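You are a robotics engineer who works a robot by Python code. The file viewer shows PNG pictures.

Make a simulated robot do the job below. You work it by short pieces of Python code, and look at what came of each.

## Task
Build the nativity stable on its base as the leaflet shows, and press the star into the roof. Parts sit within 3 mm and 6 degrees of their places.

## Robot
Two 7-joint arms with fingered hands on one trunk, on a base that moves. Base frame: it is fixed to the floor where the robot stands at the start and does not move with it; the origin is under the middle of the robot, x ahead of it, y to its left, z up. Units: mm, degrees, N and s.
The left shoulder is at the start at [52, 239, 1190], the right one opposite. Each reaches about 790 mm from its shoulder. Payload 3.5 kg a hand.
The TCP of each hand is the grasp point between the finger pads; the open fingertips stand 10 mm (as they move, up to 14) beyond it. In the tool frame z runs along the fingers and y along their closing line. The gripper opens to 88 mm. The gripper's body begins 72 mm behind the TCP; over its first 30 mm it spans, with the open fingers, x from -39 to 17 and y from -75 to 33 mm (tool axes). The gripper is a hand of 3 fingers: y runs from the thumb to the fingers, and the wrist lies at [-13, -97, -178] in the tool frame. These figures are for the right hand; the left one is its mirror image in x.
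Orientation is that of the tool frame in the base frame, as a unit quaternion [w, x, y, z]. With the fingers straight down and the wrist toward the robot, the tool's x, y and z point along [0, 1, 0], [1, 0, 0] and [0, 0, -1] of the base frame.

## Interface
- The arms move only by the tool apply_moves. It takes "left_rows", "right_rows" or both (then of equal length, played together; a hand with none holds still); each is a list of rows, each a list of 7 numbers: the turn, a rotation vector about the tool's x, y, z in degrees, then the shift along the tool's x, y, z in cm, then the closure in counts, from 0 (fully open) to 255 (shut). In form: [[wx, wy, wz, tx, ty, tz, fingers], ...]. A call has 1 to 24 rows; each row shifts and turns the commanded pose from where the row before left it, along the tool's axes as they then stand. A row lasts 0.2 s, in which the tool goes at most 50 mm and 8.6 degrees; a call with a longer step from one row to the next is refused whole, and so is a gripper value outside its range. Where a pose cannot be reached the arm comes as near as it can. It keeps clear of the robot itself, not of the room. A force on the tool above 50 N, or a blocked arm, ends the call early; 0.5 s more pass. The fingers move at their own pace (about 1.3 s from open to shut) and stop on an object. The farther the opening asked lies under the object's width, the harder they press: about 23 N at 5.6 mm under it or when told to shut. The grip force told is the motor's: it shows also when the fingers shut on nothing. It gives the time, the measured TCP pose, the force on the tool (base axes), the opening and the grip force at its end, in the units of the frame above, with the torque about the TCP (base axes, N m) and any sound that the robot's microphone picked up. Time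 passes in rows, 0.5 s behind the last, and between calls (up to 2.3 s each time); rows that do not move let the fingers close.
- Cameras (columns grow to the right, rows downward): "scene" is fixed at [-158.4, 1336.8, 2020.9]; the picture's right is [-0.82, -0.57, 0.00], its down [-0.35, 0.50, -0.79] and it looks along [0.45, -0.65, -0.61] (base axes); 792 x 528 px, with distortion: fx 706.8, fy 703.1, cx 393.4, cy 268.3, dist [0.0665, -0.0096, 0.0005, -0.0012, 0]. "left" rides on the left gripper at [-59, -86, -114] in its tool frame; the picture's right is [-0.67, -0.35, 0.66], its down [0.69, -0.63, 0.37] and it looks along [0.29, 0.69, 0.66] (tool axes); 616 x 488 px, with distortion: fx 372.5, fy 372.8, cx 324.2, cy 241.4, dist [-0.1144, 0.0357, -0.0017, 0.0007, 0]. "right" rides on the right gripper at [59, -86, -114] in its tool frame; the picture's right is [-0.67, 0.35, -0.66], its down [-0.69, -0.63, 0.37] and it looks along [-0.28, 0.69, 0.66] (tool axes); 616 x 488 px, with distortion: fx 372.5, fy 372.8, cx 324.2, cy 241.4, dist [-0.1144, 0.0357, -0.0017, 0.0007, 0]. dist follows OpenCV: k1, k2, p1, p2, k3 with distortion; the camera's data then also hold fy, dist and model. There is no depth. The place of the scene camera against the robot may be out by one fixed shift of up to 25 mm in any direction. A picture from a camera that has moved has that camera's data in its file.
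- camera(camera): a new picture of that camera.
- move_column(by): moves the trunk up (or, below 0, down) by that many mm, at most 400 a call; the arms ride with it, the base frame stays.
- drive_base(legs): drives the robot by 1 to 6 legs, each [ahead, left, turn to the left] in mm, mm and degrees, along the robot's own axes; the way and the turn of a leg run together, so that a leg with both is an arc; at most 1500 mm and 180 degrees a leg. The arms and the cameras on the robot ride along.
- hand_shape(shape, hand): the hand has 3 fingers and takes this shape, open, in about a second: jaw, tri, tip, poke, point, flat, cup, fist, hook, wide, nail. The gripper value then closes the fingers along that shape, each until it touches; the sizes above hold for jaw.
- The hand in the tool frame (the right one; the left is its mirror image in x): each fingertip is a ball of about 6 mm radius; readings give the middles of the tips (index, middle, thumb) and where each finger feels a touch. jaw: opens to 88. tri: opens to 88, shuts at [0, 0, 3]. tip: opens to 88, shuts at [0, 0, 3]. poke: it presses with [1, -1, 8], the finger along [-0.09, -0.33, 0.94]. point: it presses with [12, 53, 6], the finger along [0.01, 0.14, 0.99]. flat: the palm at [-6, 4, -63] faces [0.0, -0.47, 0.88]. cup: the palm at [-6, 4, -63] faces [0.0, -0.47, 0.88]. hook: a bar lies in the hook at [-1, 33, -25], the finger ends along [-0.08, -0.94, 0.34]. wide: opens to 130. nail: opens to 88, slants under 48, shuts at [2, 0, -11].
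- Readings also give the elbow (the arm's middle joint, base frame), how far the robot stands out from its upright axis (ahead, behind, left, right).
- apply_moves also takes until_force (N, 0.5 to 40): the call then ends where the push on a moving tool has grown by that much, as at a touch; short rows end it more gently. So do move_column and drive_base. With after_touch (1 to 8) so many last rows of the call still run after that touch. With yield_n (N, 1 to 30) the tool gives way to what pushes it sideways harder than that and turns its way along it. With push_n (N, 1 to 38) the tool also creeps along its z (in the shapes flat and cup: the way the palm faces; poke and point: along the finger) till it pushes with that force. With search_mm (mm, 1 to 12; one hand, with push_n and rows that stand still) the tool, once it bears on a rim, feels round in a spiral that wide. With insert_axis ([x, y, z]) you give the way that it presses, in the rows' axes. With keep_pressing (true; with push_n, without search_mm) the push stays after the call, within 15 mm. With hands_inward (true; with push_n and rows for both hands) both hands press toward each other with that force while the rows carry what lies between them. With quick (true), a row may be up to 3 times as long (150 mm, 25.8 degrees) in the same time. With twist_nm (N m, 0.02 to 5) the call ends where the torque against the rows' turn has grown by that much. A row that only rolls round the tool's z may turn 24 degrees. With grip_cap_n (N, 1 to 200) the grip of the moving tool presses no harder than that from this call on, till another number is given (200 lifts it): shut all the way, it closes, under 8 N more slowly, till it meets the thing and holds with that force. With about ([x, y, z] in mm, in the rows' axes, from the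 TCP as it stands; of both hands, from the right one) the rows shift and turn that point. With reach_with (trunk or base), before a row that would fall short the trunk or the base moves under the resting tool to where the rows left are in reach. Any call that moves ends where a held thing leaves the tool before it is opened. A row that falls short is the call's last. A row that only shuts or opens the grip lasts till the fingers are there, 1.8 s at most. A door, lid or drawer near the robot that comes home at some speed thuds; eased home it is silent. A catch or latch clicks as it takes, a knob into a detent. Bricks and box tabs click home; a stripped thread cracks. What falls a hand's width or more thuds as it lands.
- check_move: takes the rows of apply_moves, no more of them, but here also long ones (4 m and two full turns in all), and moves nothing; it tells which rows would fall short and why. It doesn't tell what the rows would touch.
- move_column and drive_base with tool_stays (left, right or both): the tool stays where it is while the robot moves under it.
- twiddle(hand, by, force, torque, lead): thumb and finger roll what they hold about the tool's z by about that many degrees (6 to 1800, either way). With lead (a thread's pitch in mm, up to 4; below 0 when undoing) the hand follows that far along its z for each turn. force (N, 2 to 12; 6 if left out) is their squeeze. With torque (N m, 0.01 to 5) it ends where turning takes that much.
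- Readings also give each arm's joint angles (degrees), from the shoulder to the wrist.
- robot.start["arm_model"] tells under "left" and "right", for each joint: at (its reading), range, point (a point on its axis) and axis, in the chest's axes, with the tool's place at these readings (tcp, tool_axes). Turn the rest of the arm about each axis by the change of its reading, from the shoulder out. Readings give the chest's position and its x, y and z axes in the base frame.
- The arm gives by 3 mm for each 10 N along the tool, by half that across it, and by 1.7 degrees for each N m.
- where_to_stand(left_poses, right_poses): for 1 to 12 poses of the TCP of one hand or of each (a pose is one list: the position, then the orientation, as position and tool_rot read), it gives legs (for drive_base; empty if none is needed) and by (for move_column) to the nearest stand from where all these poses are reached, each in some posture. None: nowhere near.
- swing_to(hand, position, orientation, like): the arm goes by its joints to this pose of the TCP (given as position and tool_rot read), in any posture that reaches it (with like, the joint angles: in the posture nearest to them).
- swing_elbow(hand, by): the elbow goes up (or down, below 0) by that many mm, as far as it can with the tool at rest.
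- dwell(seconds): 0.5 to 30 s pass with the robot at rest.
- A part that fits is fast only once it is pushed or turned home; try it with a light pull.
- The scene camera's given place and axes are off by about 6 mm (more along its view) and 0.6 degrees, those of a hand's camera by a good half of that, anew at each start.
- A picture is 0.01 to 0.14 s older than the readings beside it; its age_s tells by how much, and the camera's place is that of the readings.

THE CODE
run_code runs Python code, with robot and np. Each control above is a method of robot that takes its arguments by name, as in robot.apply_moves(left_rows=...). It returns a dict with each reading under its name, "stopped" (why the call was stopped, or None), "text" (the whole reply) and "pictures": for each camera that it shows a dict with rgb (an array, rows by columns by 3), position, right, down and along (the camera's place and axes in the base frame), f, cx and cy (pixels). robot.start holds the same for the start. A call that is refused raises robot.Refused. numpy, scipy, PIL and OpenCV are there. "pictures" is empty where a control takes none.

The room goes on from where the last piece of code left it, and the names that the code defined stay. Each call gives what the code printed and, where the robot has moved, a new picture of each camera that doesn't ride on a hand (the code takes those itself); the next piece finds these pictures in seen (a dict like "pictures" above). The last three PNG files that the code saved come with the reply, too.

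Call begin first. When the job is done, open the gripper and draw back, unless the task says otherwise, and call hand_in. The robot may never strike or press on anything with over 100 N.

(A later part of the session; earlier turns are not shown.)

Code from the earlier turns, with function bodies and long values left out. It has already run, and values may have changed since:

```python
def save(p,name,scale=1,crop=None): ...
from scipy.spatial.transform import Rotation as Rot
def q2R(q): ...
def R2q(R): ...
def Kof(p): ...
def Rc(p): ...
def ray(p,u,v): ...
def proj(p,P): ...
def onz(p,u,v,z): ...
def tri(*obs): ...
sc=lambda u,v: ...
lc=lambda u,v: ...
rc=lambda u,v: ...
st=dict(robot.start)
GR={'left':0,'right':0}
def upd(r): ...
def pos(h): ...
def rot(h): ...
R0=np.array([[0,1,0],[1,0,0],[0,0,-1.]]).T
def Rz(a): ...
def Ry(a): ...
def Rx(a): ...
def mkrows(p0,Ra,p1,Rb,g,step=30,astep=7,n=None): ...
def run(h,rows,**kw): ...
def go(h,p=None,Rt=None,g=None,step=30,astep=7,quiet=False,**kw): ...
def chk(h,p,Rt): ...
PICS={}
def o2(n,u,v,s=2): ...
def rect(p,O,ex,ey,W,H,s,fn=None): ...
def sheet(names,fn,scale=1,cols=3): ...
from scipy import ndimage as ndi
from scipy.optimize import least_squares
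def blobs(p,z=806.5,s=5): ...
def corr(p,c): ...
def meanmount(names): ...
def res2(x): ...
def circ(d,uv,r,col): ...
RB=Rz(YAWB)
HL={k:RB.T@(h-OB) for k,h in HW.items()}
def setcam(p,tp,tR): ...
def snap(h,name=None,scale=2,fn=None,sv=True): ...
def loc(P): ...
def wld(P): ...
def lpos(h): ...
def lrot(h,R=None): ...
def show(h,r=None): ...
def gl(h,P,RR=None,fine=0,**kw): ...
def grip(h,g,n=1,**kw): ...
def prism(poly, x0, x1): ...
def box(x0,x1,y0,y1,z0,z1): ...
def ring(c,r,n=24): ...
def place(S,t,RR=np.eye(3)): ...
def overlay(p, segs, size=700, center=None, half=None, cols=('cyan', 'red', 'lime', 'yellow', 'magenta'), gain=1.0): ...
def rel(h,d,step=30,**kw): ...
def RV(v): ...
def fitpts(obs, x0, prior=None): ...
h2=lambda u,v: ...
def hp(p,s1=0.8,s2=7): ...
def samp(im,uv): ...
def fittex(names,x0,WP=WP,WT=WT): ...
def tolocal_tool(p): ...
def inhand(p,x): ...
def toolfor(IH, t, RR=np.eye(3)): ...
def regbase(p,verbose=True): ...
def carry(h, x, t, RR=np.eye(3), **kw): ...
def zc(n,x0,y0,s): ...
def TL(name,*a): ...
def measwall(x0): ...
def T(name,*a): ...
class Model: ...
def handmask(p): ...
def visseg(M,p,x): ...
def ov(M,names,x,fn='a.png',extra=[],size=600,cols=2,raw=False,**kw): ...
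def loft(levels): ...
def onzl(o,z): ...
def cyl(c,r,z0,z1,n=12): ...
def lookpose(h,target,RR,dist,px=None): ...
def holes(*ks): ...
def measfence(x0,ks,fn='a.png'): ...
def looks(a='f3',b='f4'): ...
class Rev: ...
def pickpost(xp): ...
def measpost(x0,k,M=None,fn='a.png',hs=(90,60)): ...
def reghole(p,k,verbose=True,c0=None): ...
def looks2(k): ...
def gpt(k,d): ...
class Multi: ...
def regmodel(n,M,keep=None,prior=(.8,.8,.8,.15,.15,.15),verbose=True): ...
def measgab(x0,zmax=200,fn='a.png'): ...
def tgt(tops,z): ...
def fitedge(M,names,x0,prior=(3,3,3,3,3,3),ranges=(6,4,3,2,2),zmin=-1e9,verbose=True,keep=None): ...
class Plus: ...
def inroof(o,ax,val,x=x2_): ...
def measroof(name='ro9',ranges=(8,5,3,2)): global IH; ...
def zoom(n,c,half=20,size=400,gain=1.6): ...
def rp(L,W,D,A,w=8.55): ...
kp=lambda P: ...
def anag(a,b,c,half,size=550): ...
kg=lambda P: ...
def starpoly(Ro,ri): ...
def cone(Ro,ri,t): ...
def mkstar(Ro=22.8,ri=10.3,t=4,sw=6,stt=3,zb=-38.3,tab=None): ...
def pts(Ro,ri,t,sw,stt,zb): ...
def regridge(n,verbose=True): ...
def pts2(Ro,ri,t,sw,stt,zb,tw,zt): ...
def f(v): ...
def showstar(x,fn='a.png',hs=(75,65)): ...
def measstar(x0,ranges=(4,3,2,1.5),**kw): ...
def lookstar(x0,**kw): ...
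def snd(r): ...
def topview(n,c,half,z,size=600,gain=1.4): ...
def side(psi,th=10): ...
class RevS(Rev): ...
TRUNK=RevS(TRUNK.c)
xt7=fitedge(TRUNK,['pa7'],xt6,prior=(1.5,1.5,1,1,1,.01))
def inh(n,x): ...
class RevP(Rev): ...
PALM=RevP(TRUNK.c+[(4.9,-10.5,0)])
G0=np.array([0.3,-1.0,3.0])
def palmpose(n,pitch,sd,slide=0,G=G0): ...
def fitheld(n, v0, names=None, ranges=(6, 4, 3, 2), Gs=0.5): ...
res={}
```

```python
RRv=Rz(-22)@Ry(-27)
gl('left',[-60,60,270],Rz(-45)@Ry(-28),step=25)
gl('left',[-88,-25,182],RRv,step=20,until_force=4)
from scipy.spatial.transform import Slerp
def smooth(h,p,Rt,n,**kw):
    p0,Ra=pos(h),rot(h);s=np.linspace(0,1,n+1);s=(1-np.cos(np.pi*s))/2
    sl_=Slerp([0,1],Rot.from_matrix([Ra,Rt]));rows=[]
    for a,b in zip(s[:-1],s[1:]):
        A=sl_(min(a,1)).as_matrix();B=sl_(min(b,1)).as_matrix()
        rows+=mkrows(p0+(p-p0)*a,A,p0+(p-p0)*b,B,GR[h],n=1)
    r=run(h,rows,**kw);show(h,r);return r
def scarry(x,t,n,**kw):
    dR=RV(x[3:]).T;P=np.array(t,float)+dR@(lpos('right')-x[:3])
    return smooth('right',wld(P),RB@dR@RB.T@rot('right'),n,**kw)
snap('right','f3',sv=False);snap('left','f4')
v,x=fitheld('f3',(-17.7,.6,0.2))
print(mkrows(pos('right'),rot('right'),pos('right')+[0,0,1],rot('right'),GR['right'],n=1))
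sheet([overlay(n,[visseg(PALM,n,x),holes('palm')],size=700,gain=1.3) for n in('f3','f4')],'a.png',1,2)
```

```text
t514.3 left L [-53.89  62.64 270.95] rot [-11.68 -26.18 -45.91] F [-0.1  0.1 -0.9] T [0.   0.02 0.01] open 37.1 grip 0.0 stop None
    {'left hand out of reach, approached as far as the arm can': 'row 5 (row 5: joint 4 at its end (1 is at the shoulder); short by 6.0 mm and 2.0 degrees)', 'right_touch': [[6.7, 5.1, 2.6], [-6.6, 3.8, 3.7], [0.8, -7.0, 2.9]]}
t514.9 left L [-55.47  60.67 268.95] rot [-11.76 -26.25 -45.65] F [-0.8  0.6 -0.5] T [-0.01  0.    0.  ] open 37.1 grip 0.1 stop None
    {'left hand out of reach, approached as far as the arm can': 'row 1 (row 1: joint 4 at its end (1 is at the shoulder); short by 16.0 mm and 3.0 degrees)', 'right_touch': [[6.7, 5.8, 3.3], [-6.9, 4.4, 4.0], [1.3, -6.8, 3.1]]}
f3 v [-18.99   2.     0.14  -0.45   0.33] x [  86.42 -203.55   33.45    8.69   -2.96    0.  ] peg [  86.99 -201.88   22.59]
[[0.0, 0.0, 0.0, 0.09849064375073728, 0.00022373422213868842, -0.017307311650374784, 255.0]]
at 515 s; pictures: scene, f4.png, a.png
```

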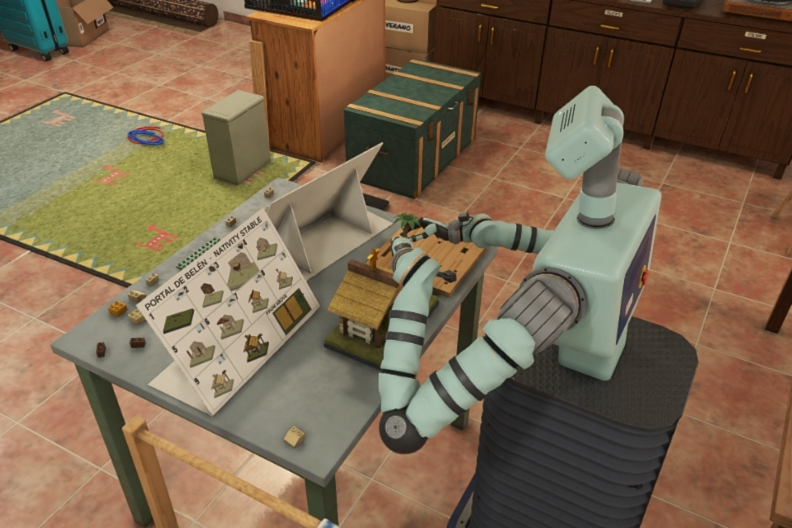

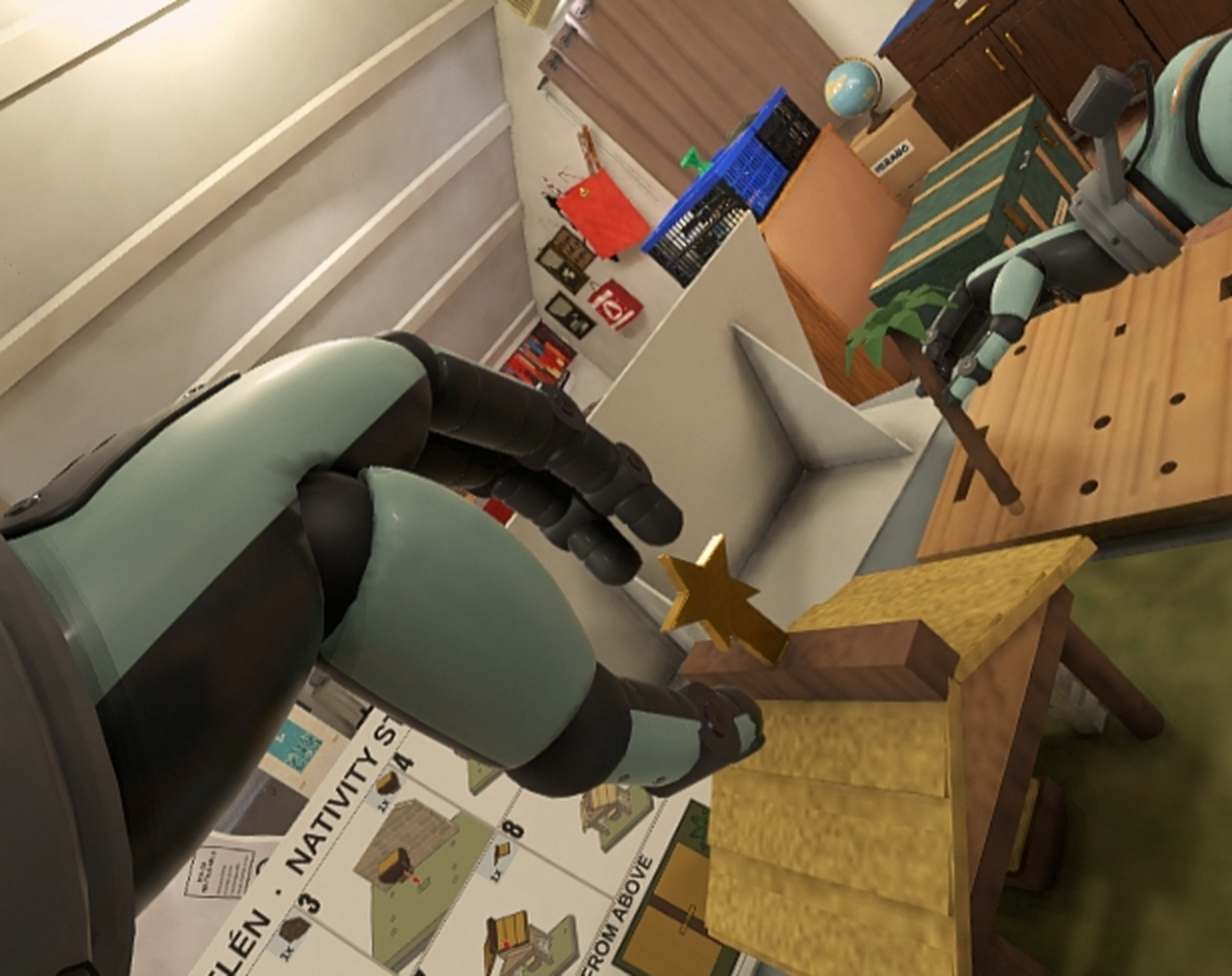

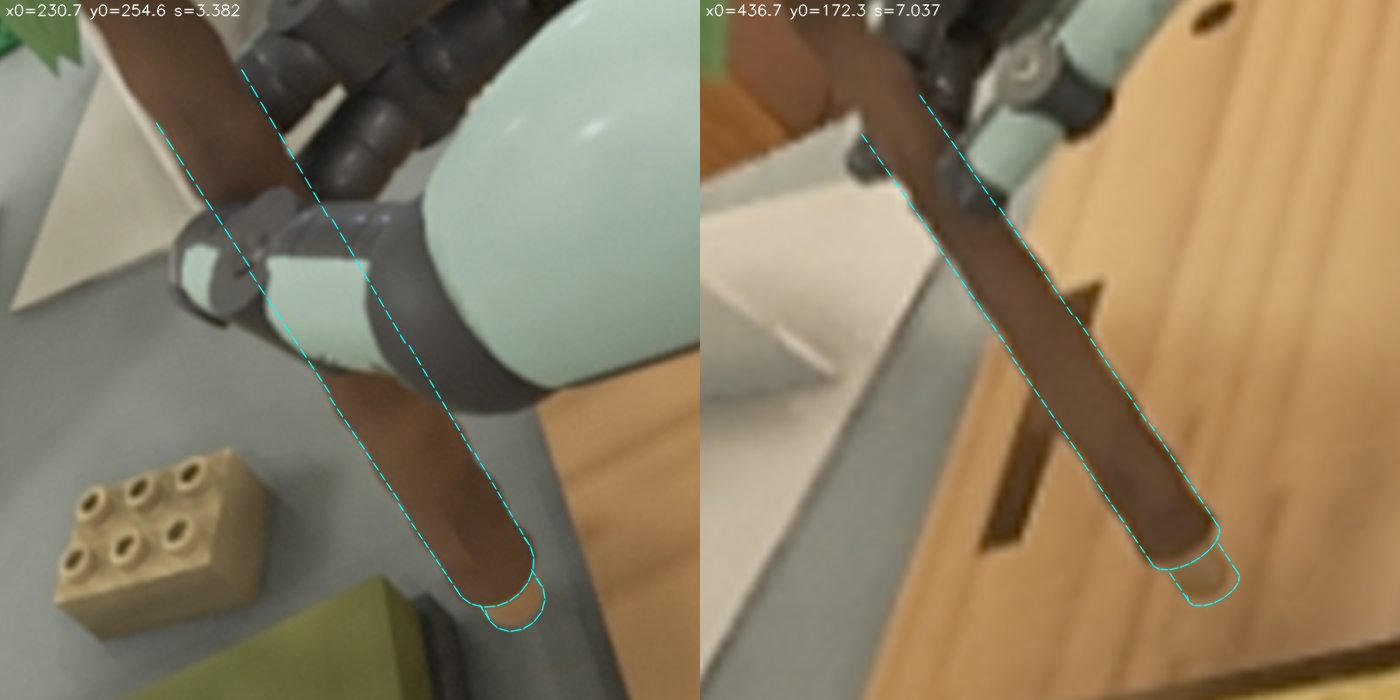

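```python
HPx=HL['palm'][:2]
scarry(x,[HPx[0]-0.5,HPx[1]-1.0,18.5],16)
snap('right','f3');snap('left','f4',sv=False)
c=reghole('f3','palm')
v,x=fitheld('f3',(v[0]-1,v[1],v[2]))
def showpalm(x):
    sheet([overlay('f3',[visseg(PALM,'f3',x),holes('palm')],center=[*HPx,hh*.6-20],half=hh,size=700,gain=1.5,cols=cc) for hh,cc in((110,('cyan','red')),(35,('cyan','red')),(110,()),(35,()))],'a.png',1,2)
showpalm(x)
```

```text
t518.2 right L [  73.41 -151.74  104.95] rot [ 68.89 -20.41 -24.88] F [-0.4  0.3  0.1] T [ 0.05 -0.   -0.01] open 7.2 grip 6.9 stop None
    {'right_touch': [[7.1, 4.4, 2.6], [-6.3, 5.6, 4.8], [0.3, -6.7, 2.8]]}
hole palm [-1.75  1.43] 63 0.05
f3 v [-22.31   1.2    0.    -0.48   0.44] x [  79.74 -145.33   19.56    2.62   -2.59    0.  ] peg [  80.24 -144.83    8.59]
at 518 s; pictures: scene, f3.png, a.png
```

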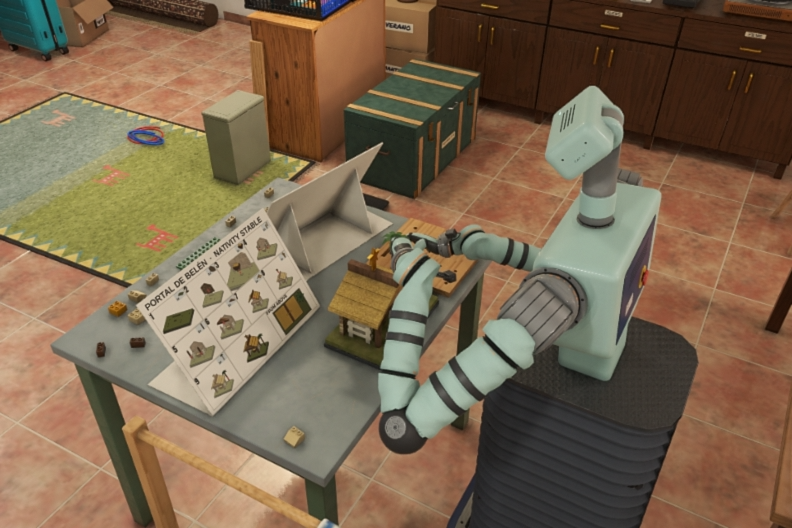

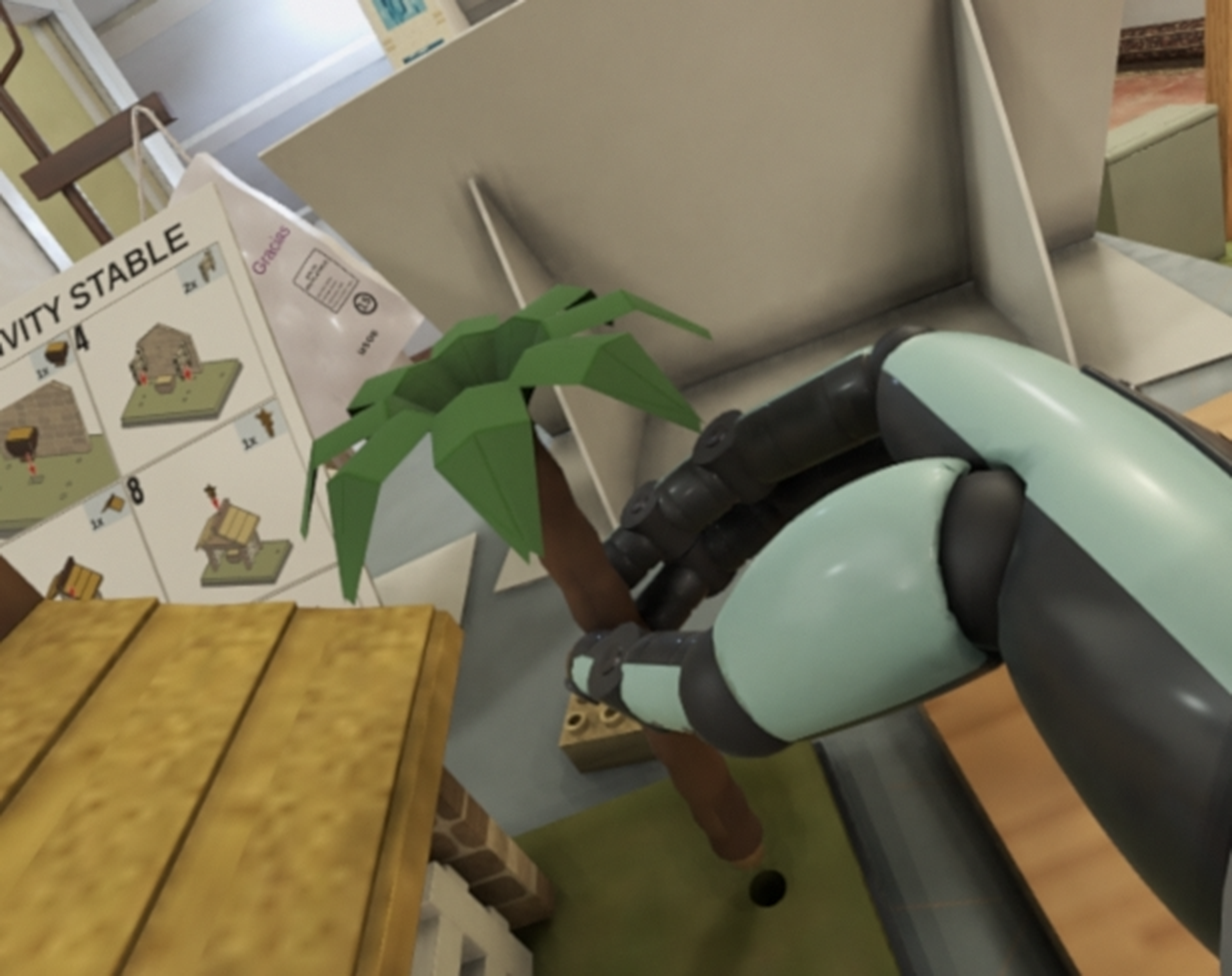

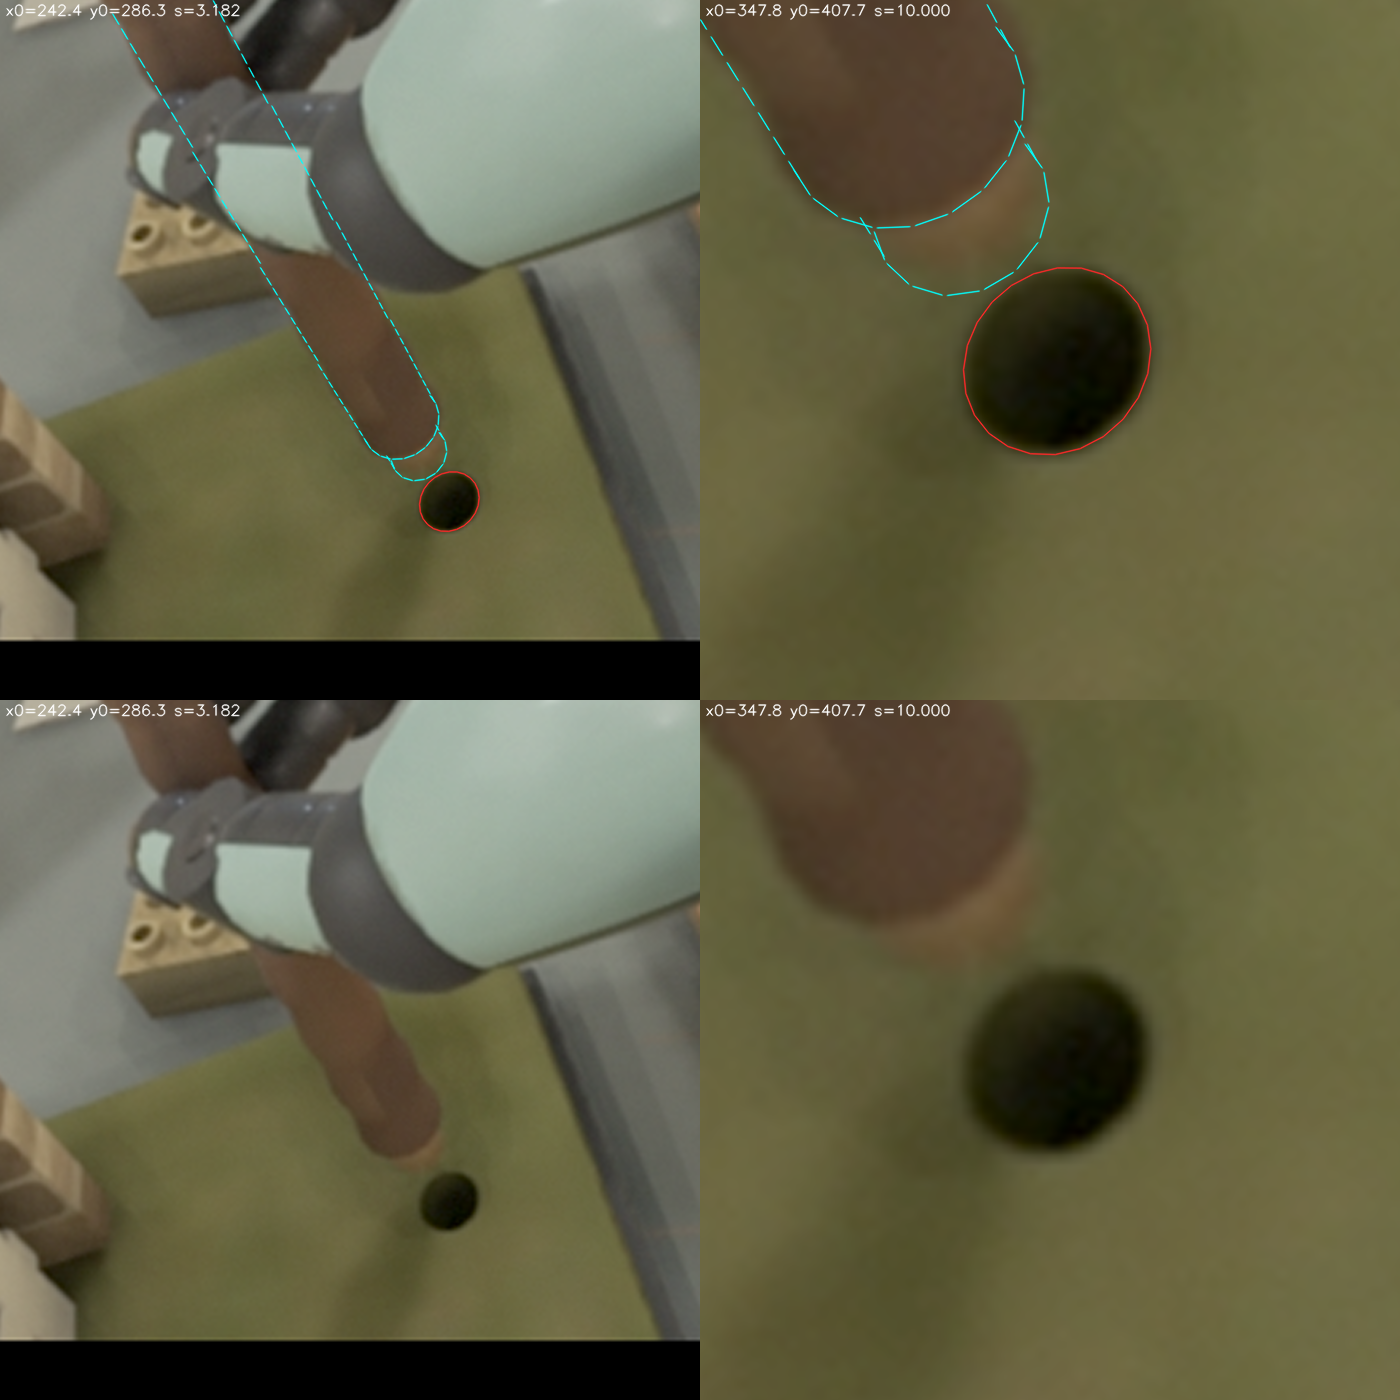

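```python
def qcarry(xreg,t,n,**kw):
    dR=RV(xreg[3:]).T;tc=loc(PICS['f3']['tp']);P=np.array(t,float)+dR@(tc-xreg[:3])
    return smooth('right',pos('right')+RB@(P-tc),RB@dR@RB.T@rot('right'),n,**kw)
def pred(v,dp): return palmpose('f3',v[0]-dp,v[1],v[2],G0+[0,v[3],v[4]])
t0=st['clock'];vo=v.copy()
qcarry(pred(v,0.8),[*HPx,13.3],4,grip_cap_n=4)
snap('right','f3',sv=False);c=reghole('f3','palm')
v,x=fitheld('f3',(v[0]-.8,v[1],v[2]));print('drift',(v[0]-vo[0]),st['clock']-t0)
showpalm(x)
```

```text
t519.4 right L [  74.13 -147.09   97.05] rot [ 65.06 -18.39 -25.95] F [ 0.   0.3 -0.6] T [-0.01  0.02 -0.02] open 9.0 grip 3.5 stop None
    {'right_touch': [[6.9, 6.1, 3.4], [-5.6, 4.3, 4.3], [1.2, -7.0, 3.5]]}
hole not seen palm 6
f3 v [-21.32   1.41  -0.04  -0.45   0.36] x [  72.72 -146.02   12.74   -1.34    1.21    0.  ] peg [  72.49 -146.28    1.75]
drift 0.98539346649493 1.1999999999999318
at 519 s; pictures: scene, a.png
```

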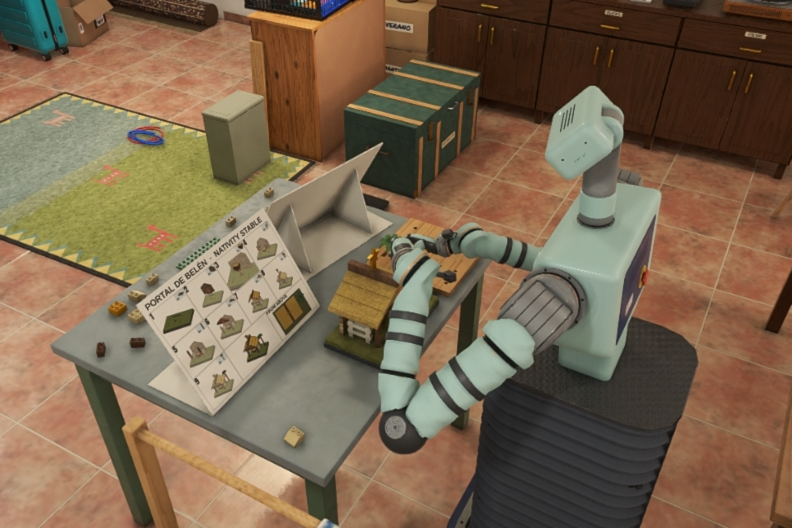

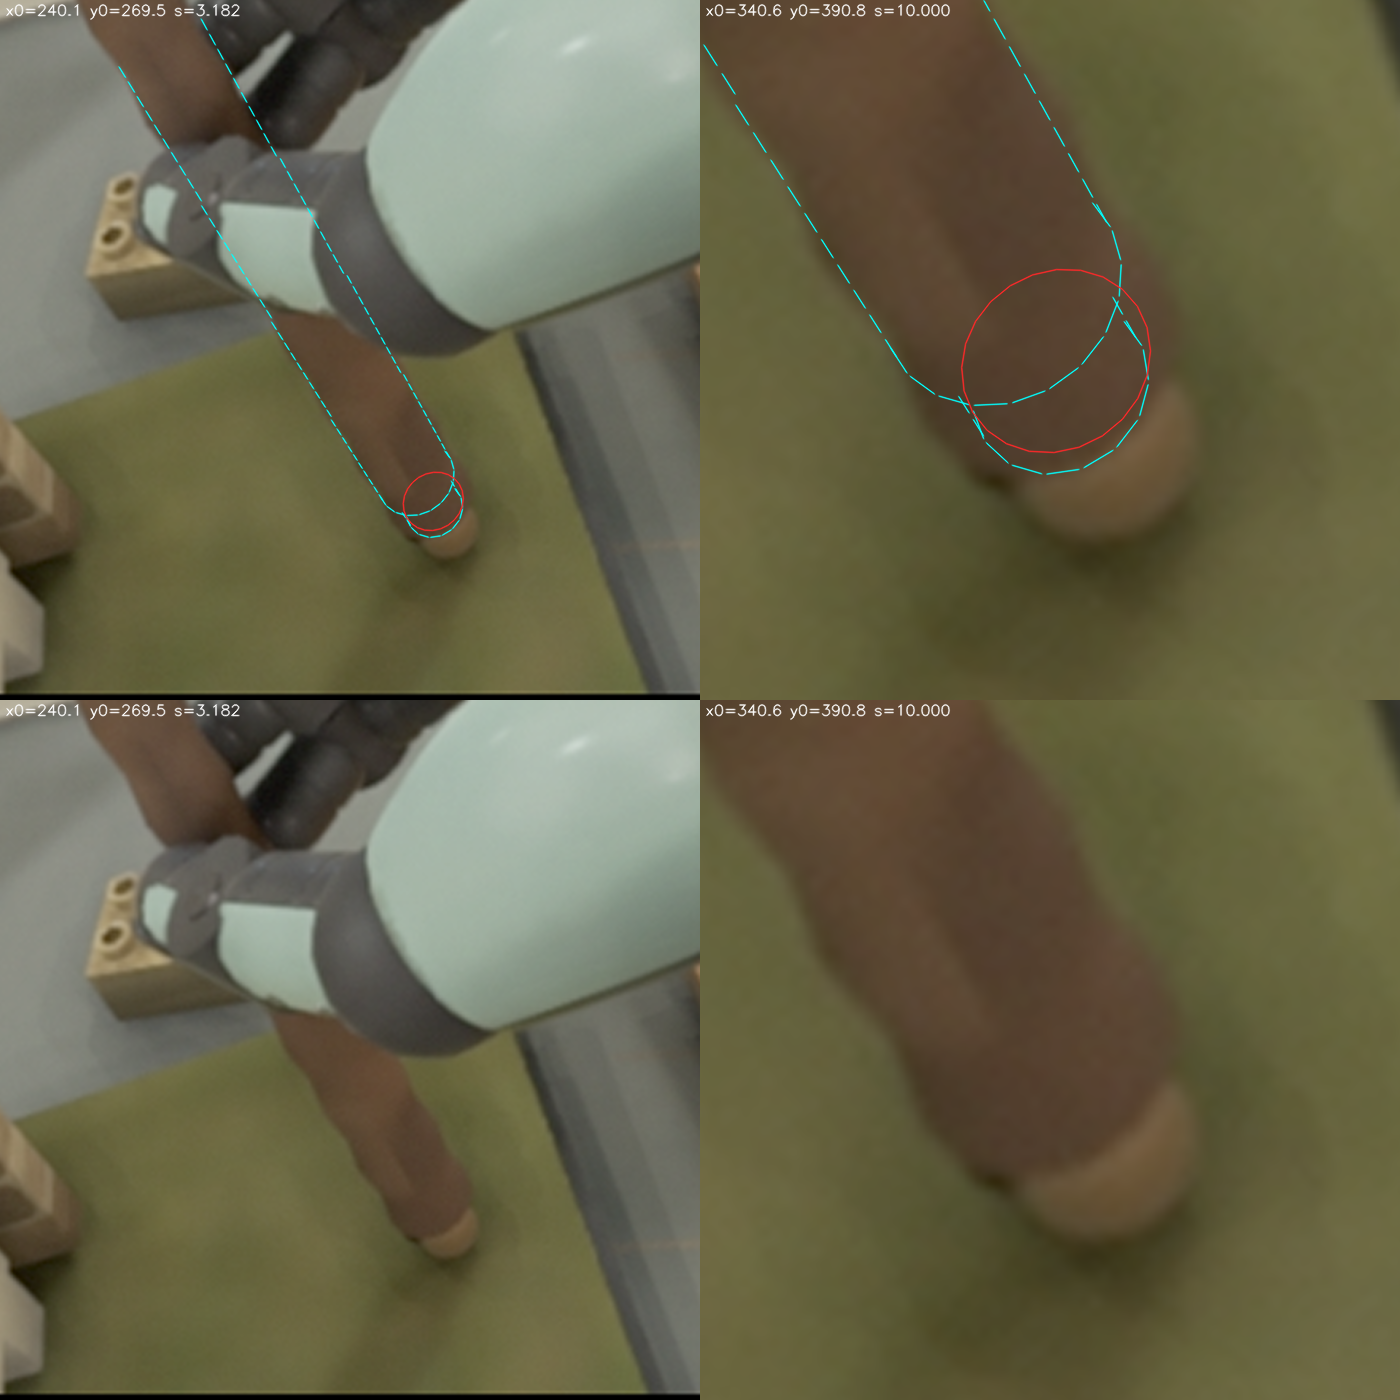

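```python
setcam(PICS['f3'],PICS['f3']['tp']-RB@[-1.75,1.43,0],PICS['f3']['tR'])
def footfit(n,uv,v):
    f=lambda w:proj(PICS[n],wld(palmpose(n,w[0],w[1],v[2],G0+[0,v[3],v[4]])[:3]))[0]-uv
    return least_squares(f,v[:2]).x
uv0=proj(PICS['f3'],wld(x[:3]))[0];w=footfit('f3',uv0+[4.8,7.3],v);print(w)
v,x=fitheld('f3',(w[0],w[1],0),ranges=(4,3,2))
showpalm(x);save(PICS['f3'],'f3.png',2);snap('left','f4')
```

```text
[-18.89   5.41]
f3 v [-18.79   3.7   -0.01  -0.47   0.36] x [  69.7  -148.96   12.99   -2.38    4.46    0.  ] peg [  68.84 -149.41    2.04]
at 519 s; pictures: a.png, f3.png, f4.png
```

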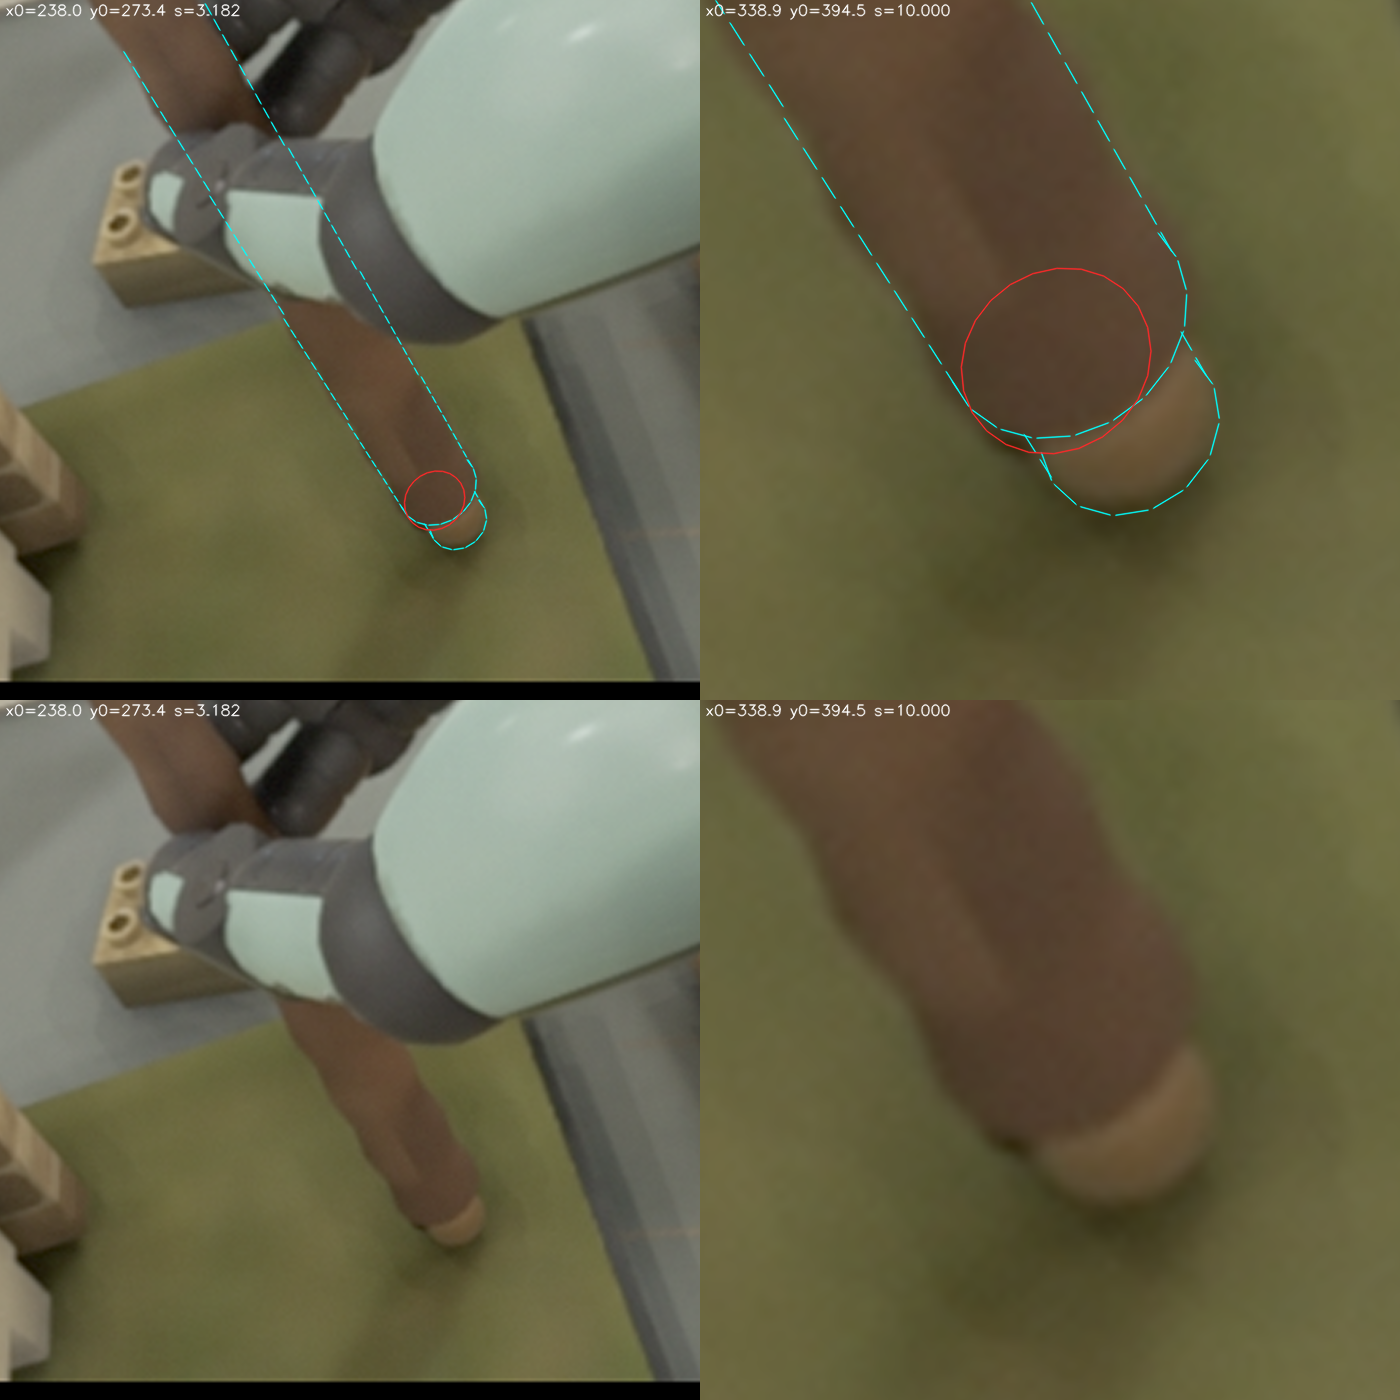

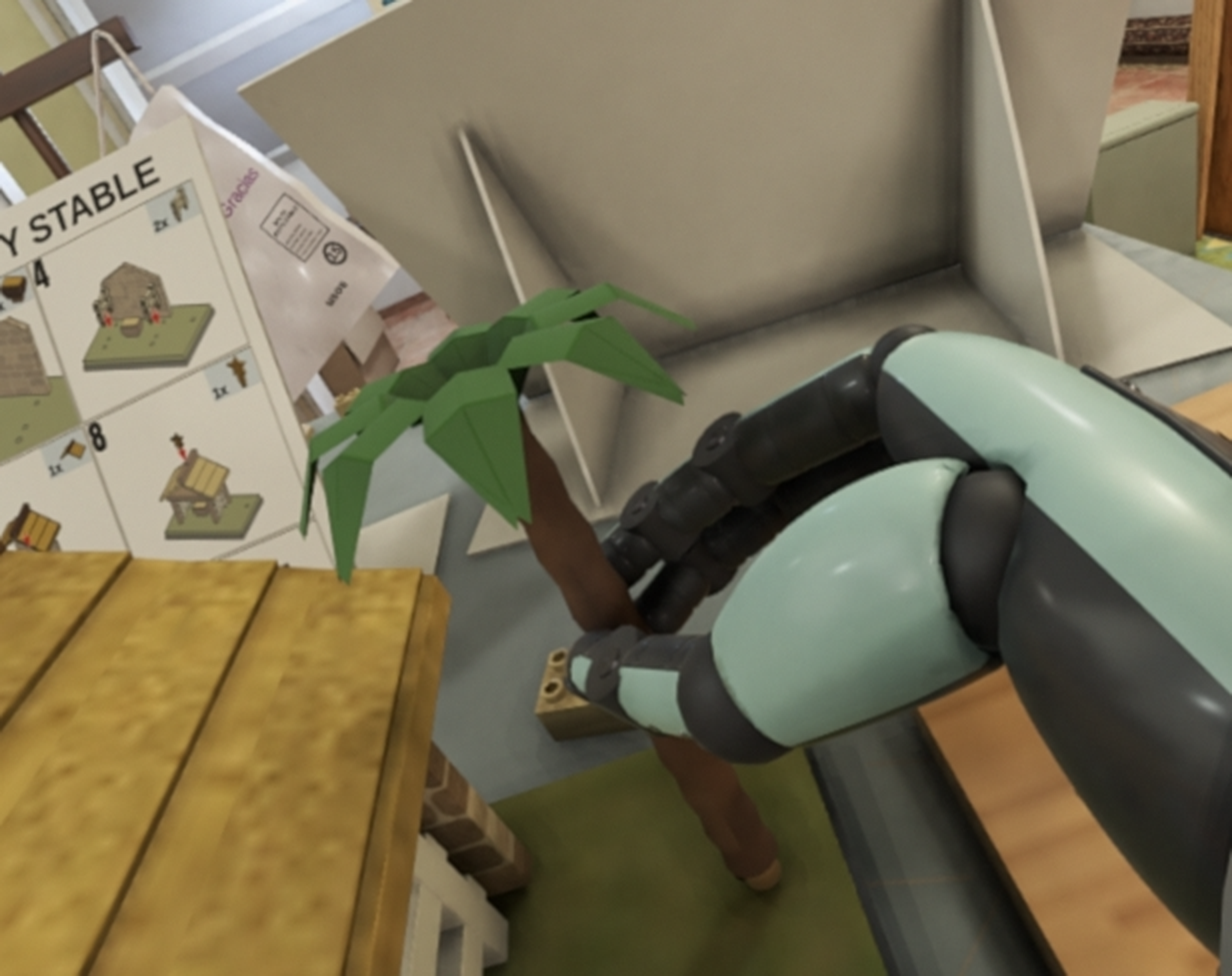

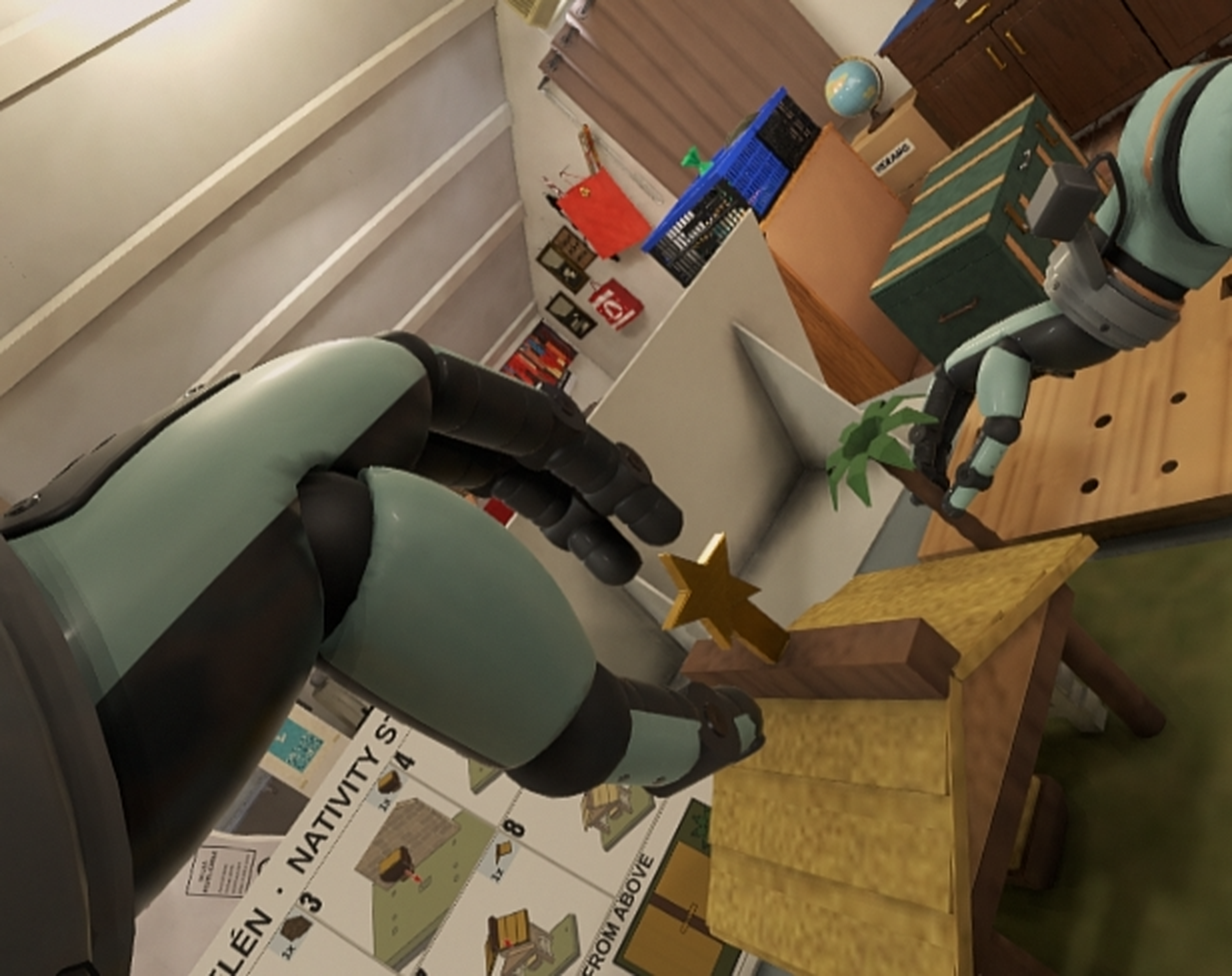

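```python
t0=st['clock'];vo=v.copy()
qcarry(x,[HPx[0]+.3,HPx[1]+.2,15],6)
snap('right','f3',sv=False);setcam(PICS['f3'],PICS['f3']['tp']-RB@[-1.75,1.43,0],PICS['f3']['tR'])
v,x=fitheld('f3',(v[0],v[1],v[2]),ranges=(8,6,4,3,2));print('drift',(v-vo),st['clock']-t0)
showpalm(x)
```

```text
t520.8 right L [  74.1  -148.49  100.95] rot [ 68.4  -21.52 -24.01] F [ 0.2 -0.4  0.4] T [-0.   -0.03 -0.03] open 10.2 grip 3.7 stop None
    {'right_touch': [[6.7, 4.9, 2.8], [-6.4, 3.3, 4.1], [1.0, -7.3, 3.1]]}
f3 v [-19.51   3.58   0.01  -0.47   0.35] x [  77.16 -145.25   15.21    0.56   -0.22    0.  ] peg [  77.2  -145.14    4.21]
drift [-0.72 -0.12  0.01  0.   -0.02] 1.3999999999999773
at 521 s; pictures: scene, a.png
```

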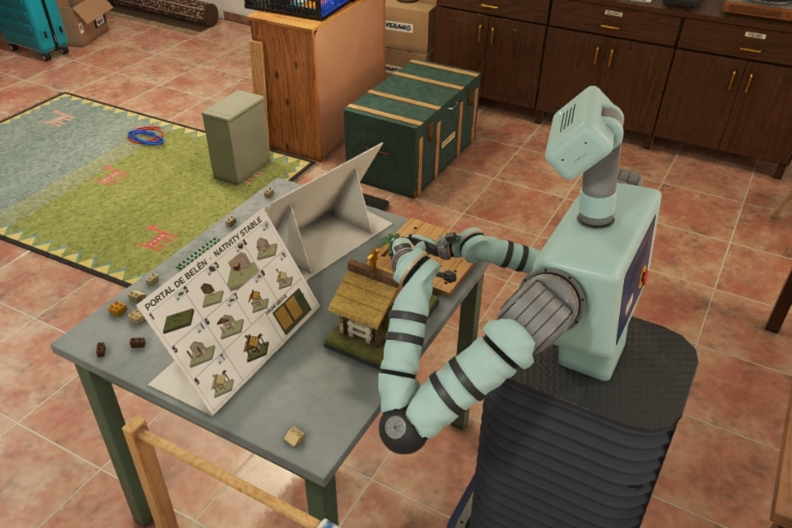

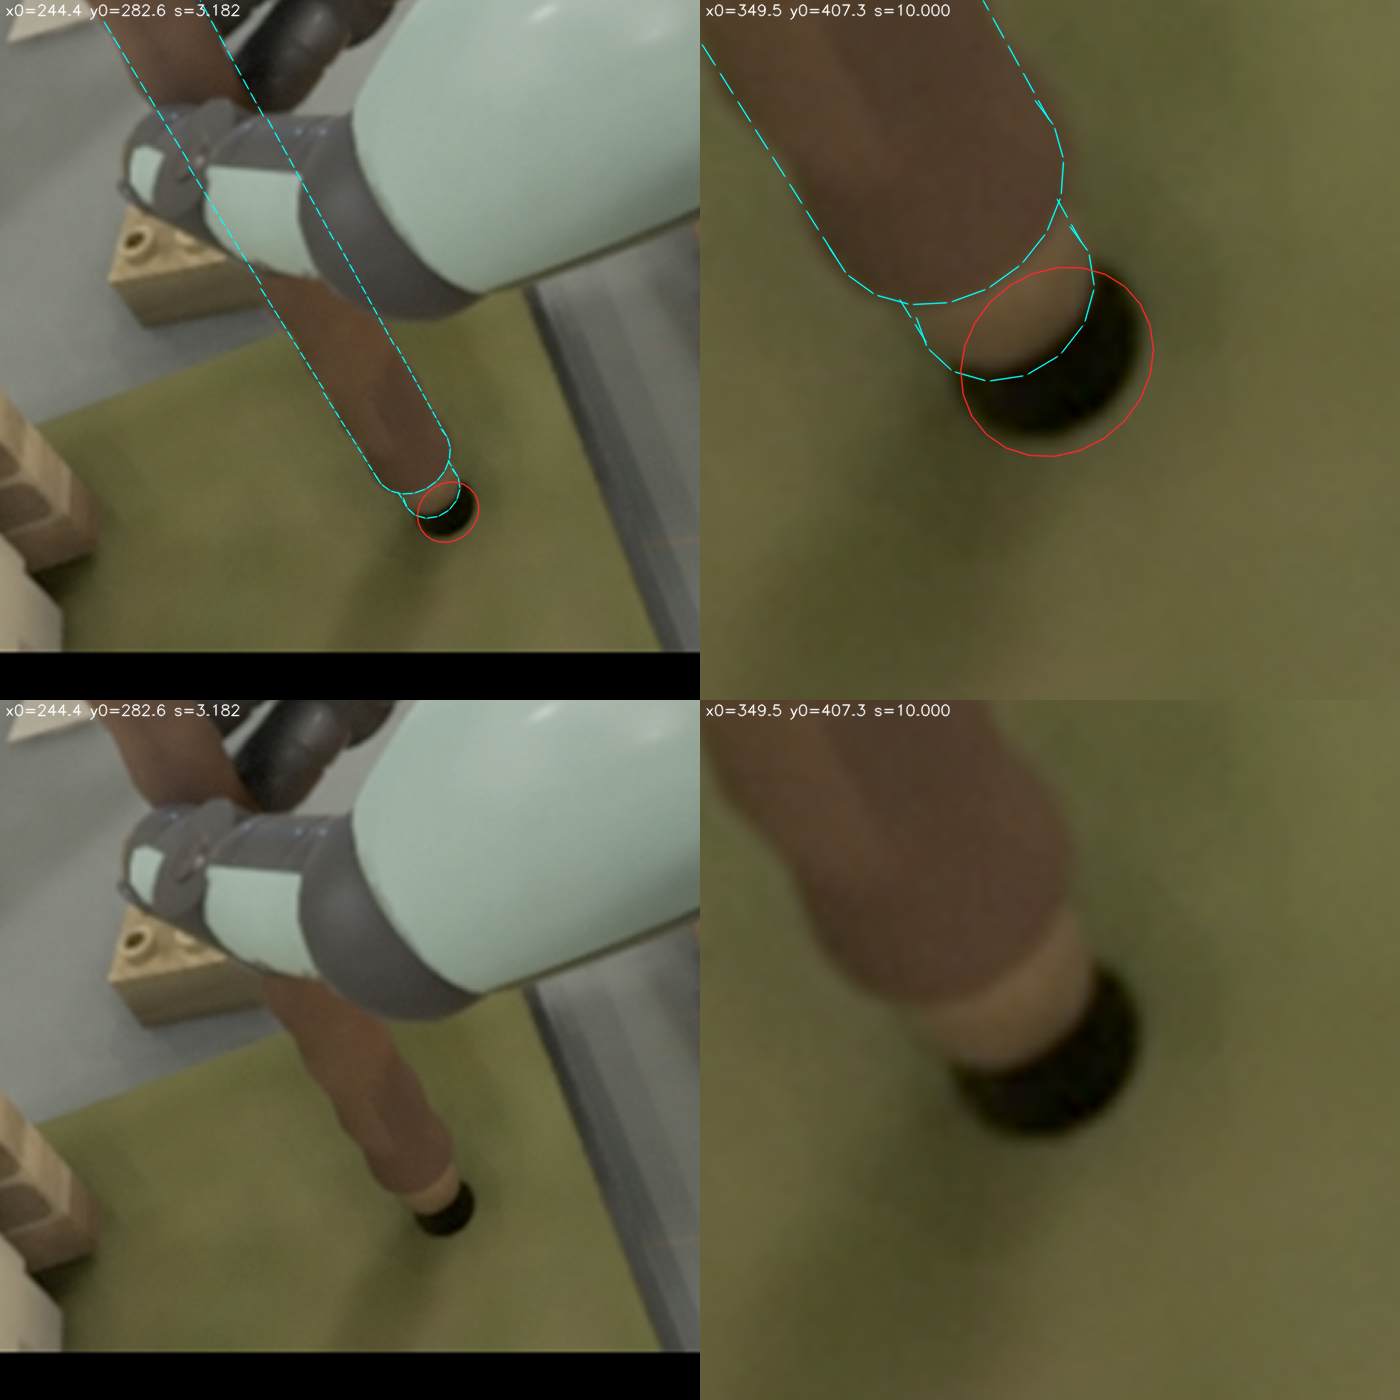

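```python
c=reghole('f3','palm')
x=palmpose('f3',v[0],v[1],v[2],G0+[0,v[3],v[4]]);peg=x[:3]+RV(x[3:])@[0,0,-11];print(peg)
d=HPx-peg[:2]-0.4*np.array([.5,.866]);print(d)
Rr=rot('right');rowof=lambda dl:[0,0,0,*(Rr.T@RB@np.array(dl,float)/10),GR['right']]
rows=[rowof([d[0],d[1],-1.5]),rowof([0,0,-2]),rowof([0,0,-2]),rowof([0,0,-2]),rowof([0,0,-2])]
z0=lpos('right')[2]
r=run('right',rows,until_force=2.5);show('right',r);print('went',z0-lpos('right')[2])
off=loc(PICS['f3']['tp'])
snap('right','f3',sv=False);setcam(PICS['f3'],PICS['f3']['tp']-RB@[-1.75+c[0],1.43+c[1],0],PICS['f3']['tR'])
v,x=fitheld('f3',(v[0],v[1],v[2]),ranges=(8,6,4,3,2))
showpalm(x)
```

```text
hole palm [0.98 0.35] 47 0.05
[  76.22 -145.49    4.21]
[-0.94 -0.98]
t522.3 right L [  72.36 -150.04   91.75] rot [ 68.46 -21.6  -23.83] F [-0.1  0.5  0. ] T [-0.04 -0.01 -0.01] open 10.2 grip 4.0 stop None
    {'right_touch': [[6.3, 5.2, 3.5], [-5.3, 3.9, 3.5], [-0.2, -6.6, 2.7]]}
went 9.200000000000045
f3 v [-18.5    4.83   0.01  -0.51   0.42] x [  72.06 -147.65    7.2     0.37    1.27   -0.  ] peg [  71.82 -147.58   -3.79]
at 522 s; pictures: scene, a.png
```

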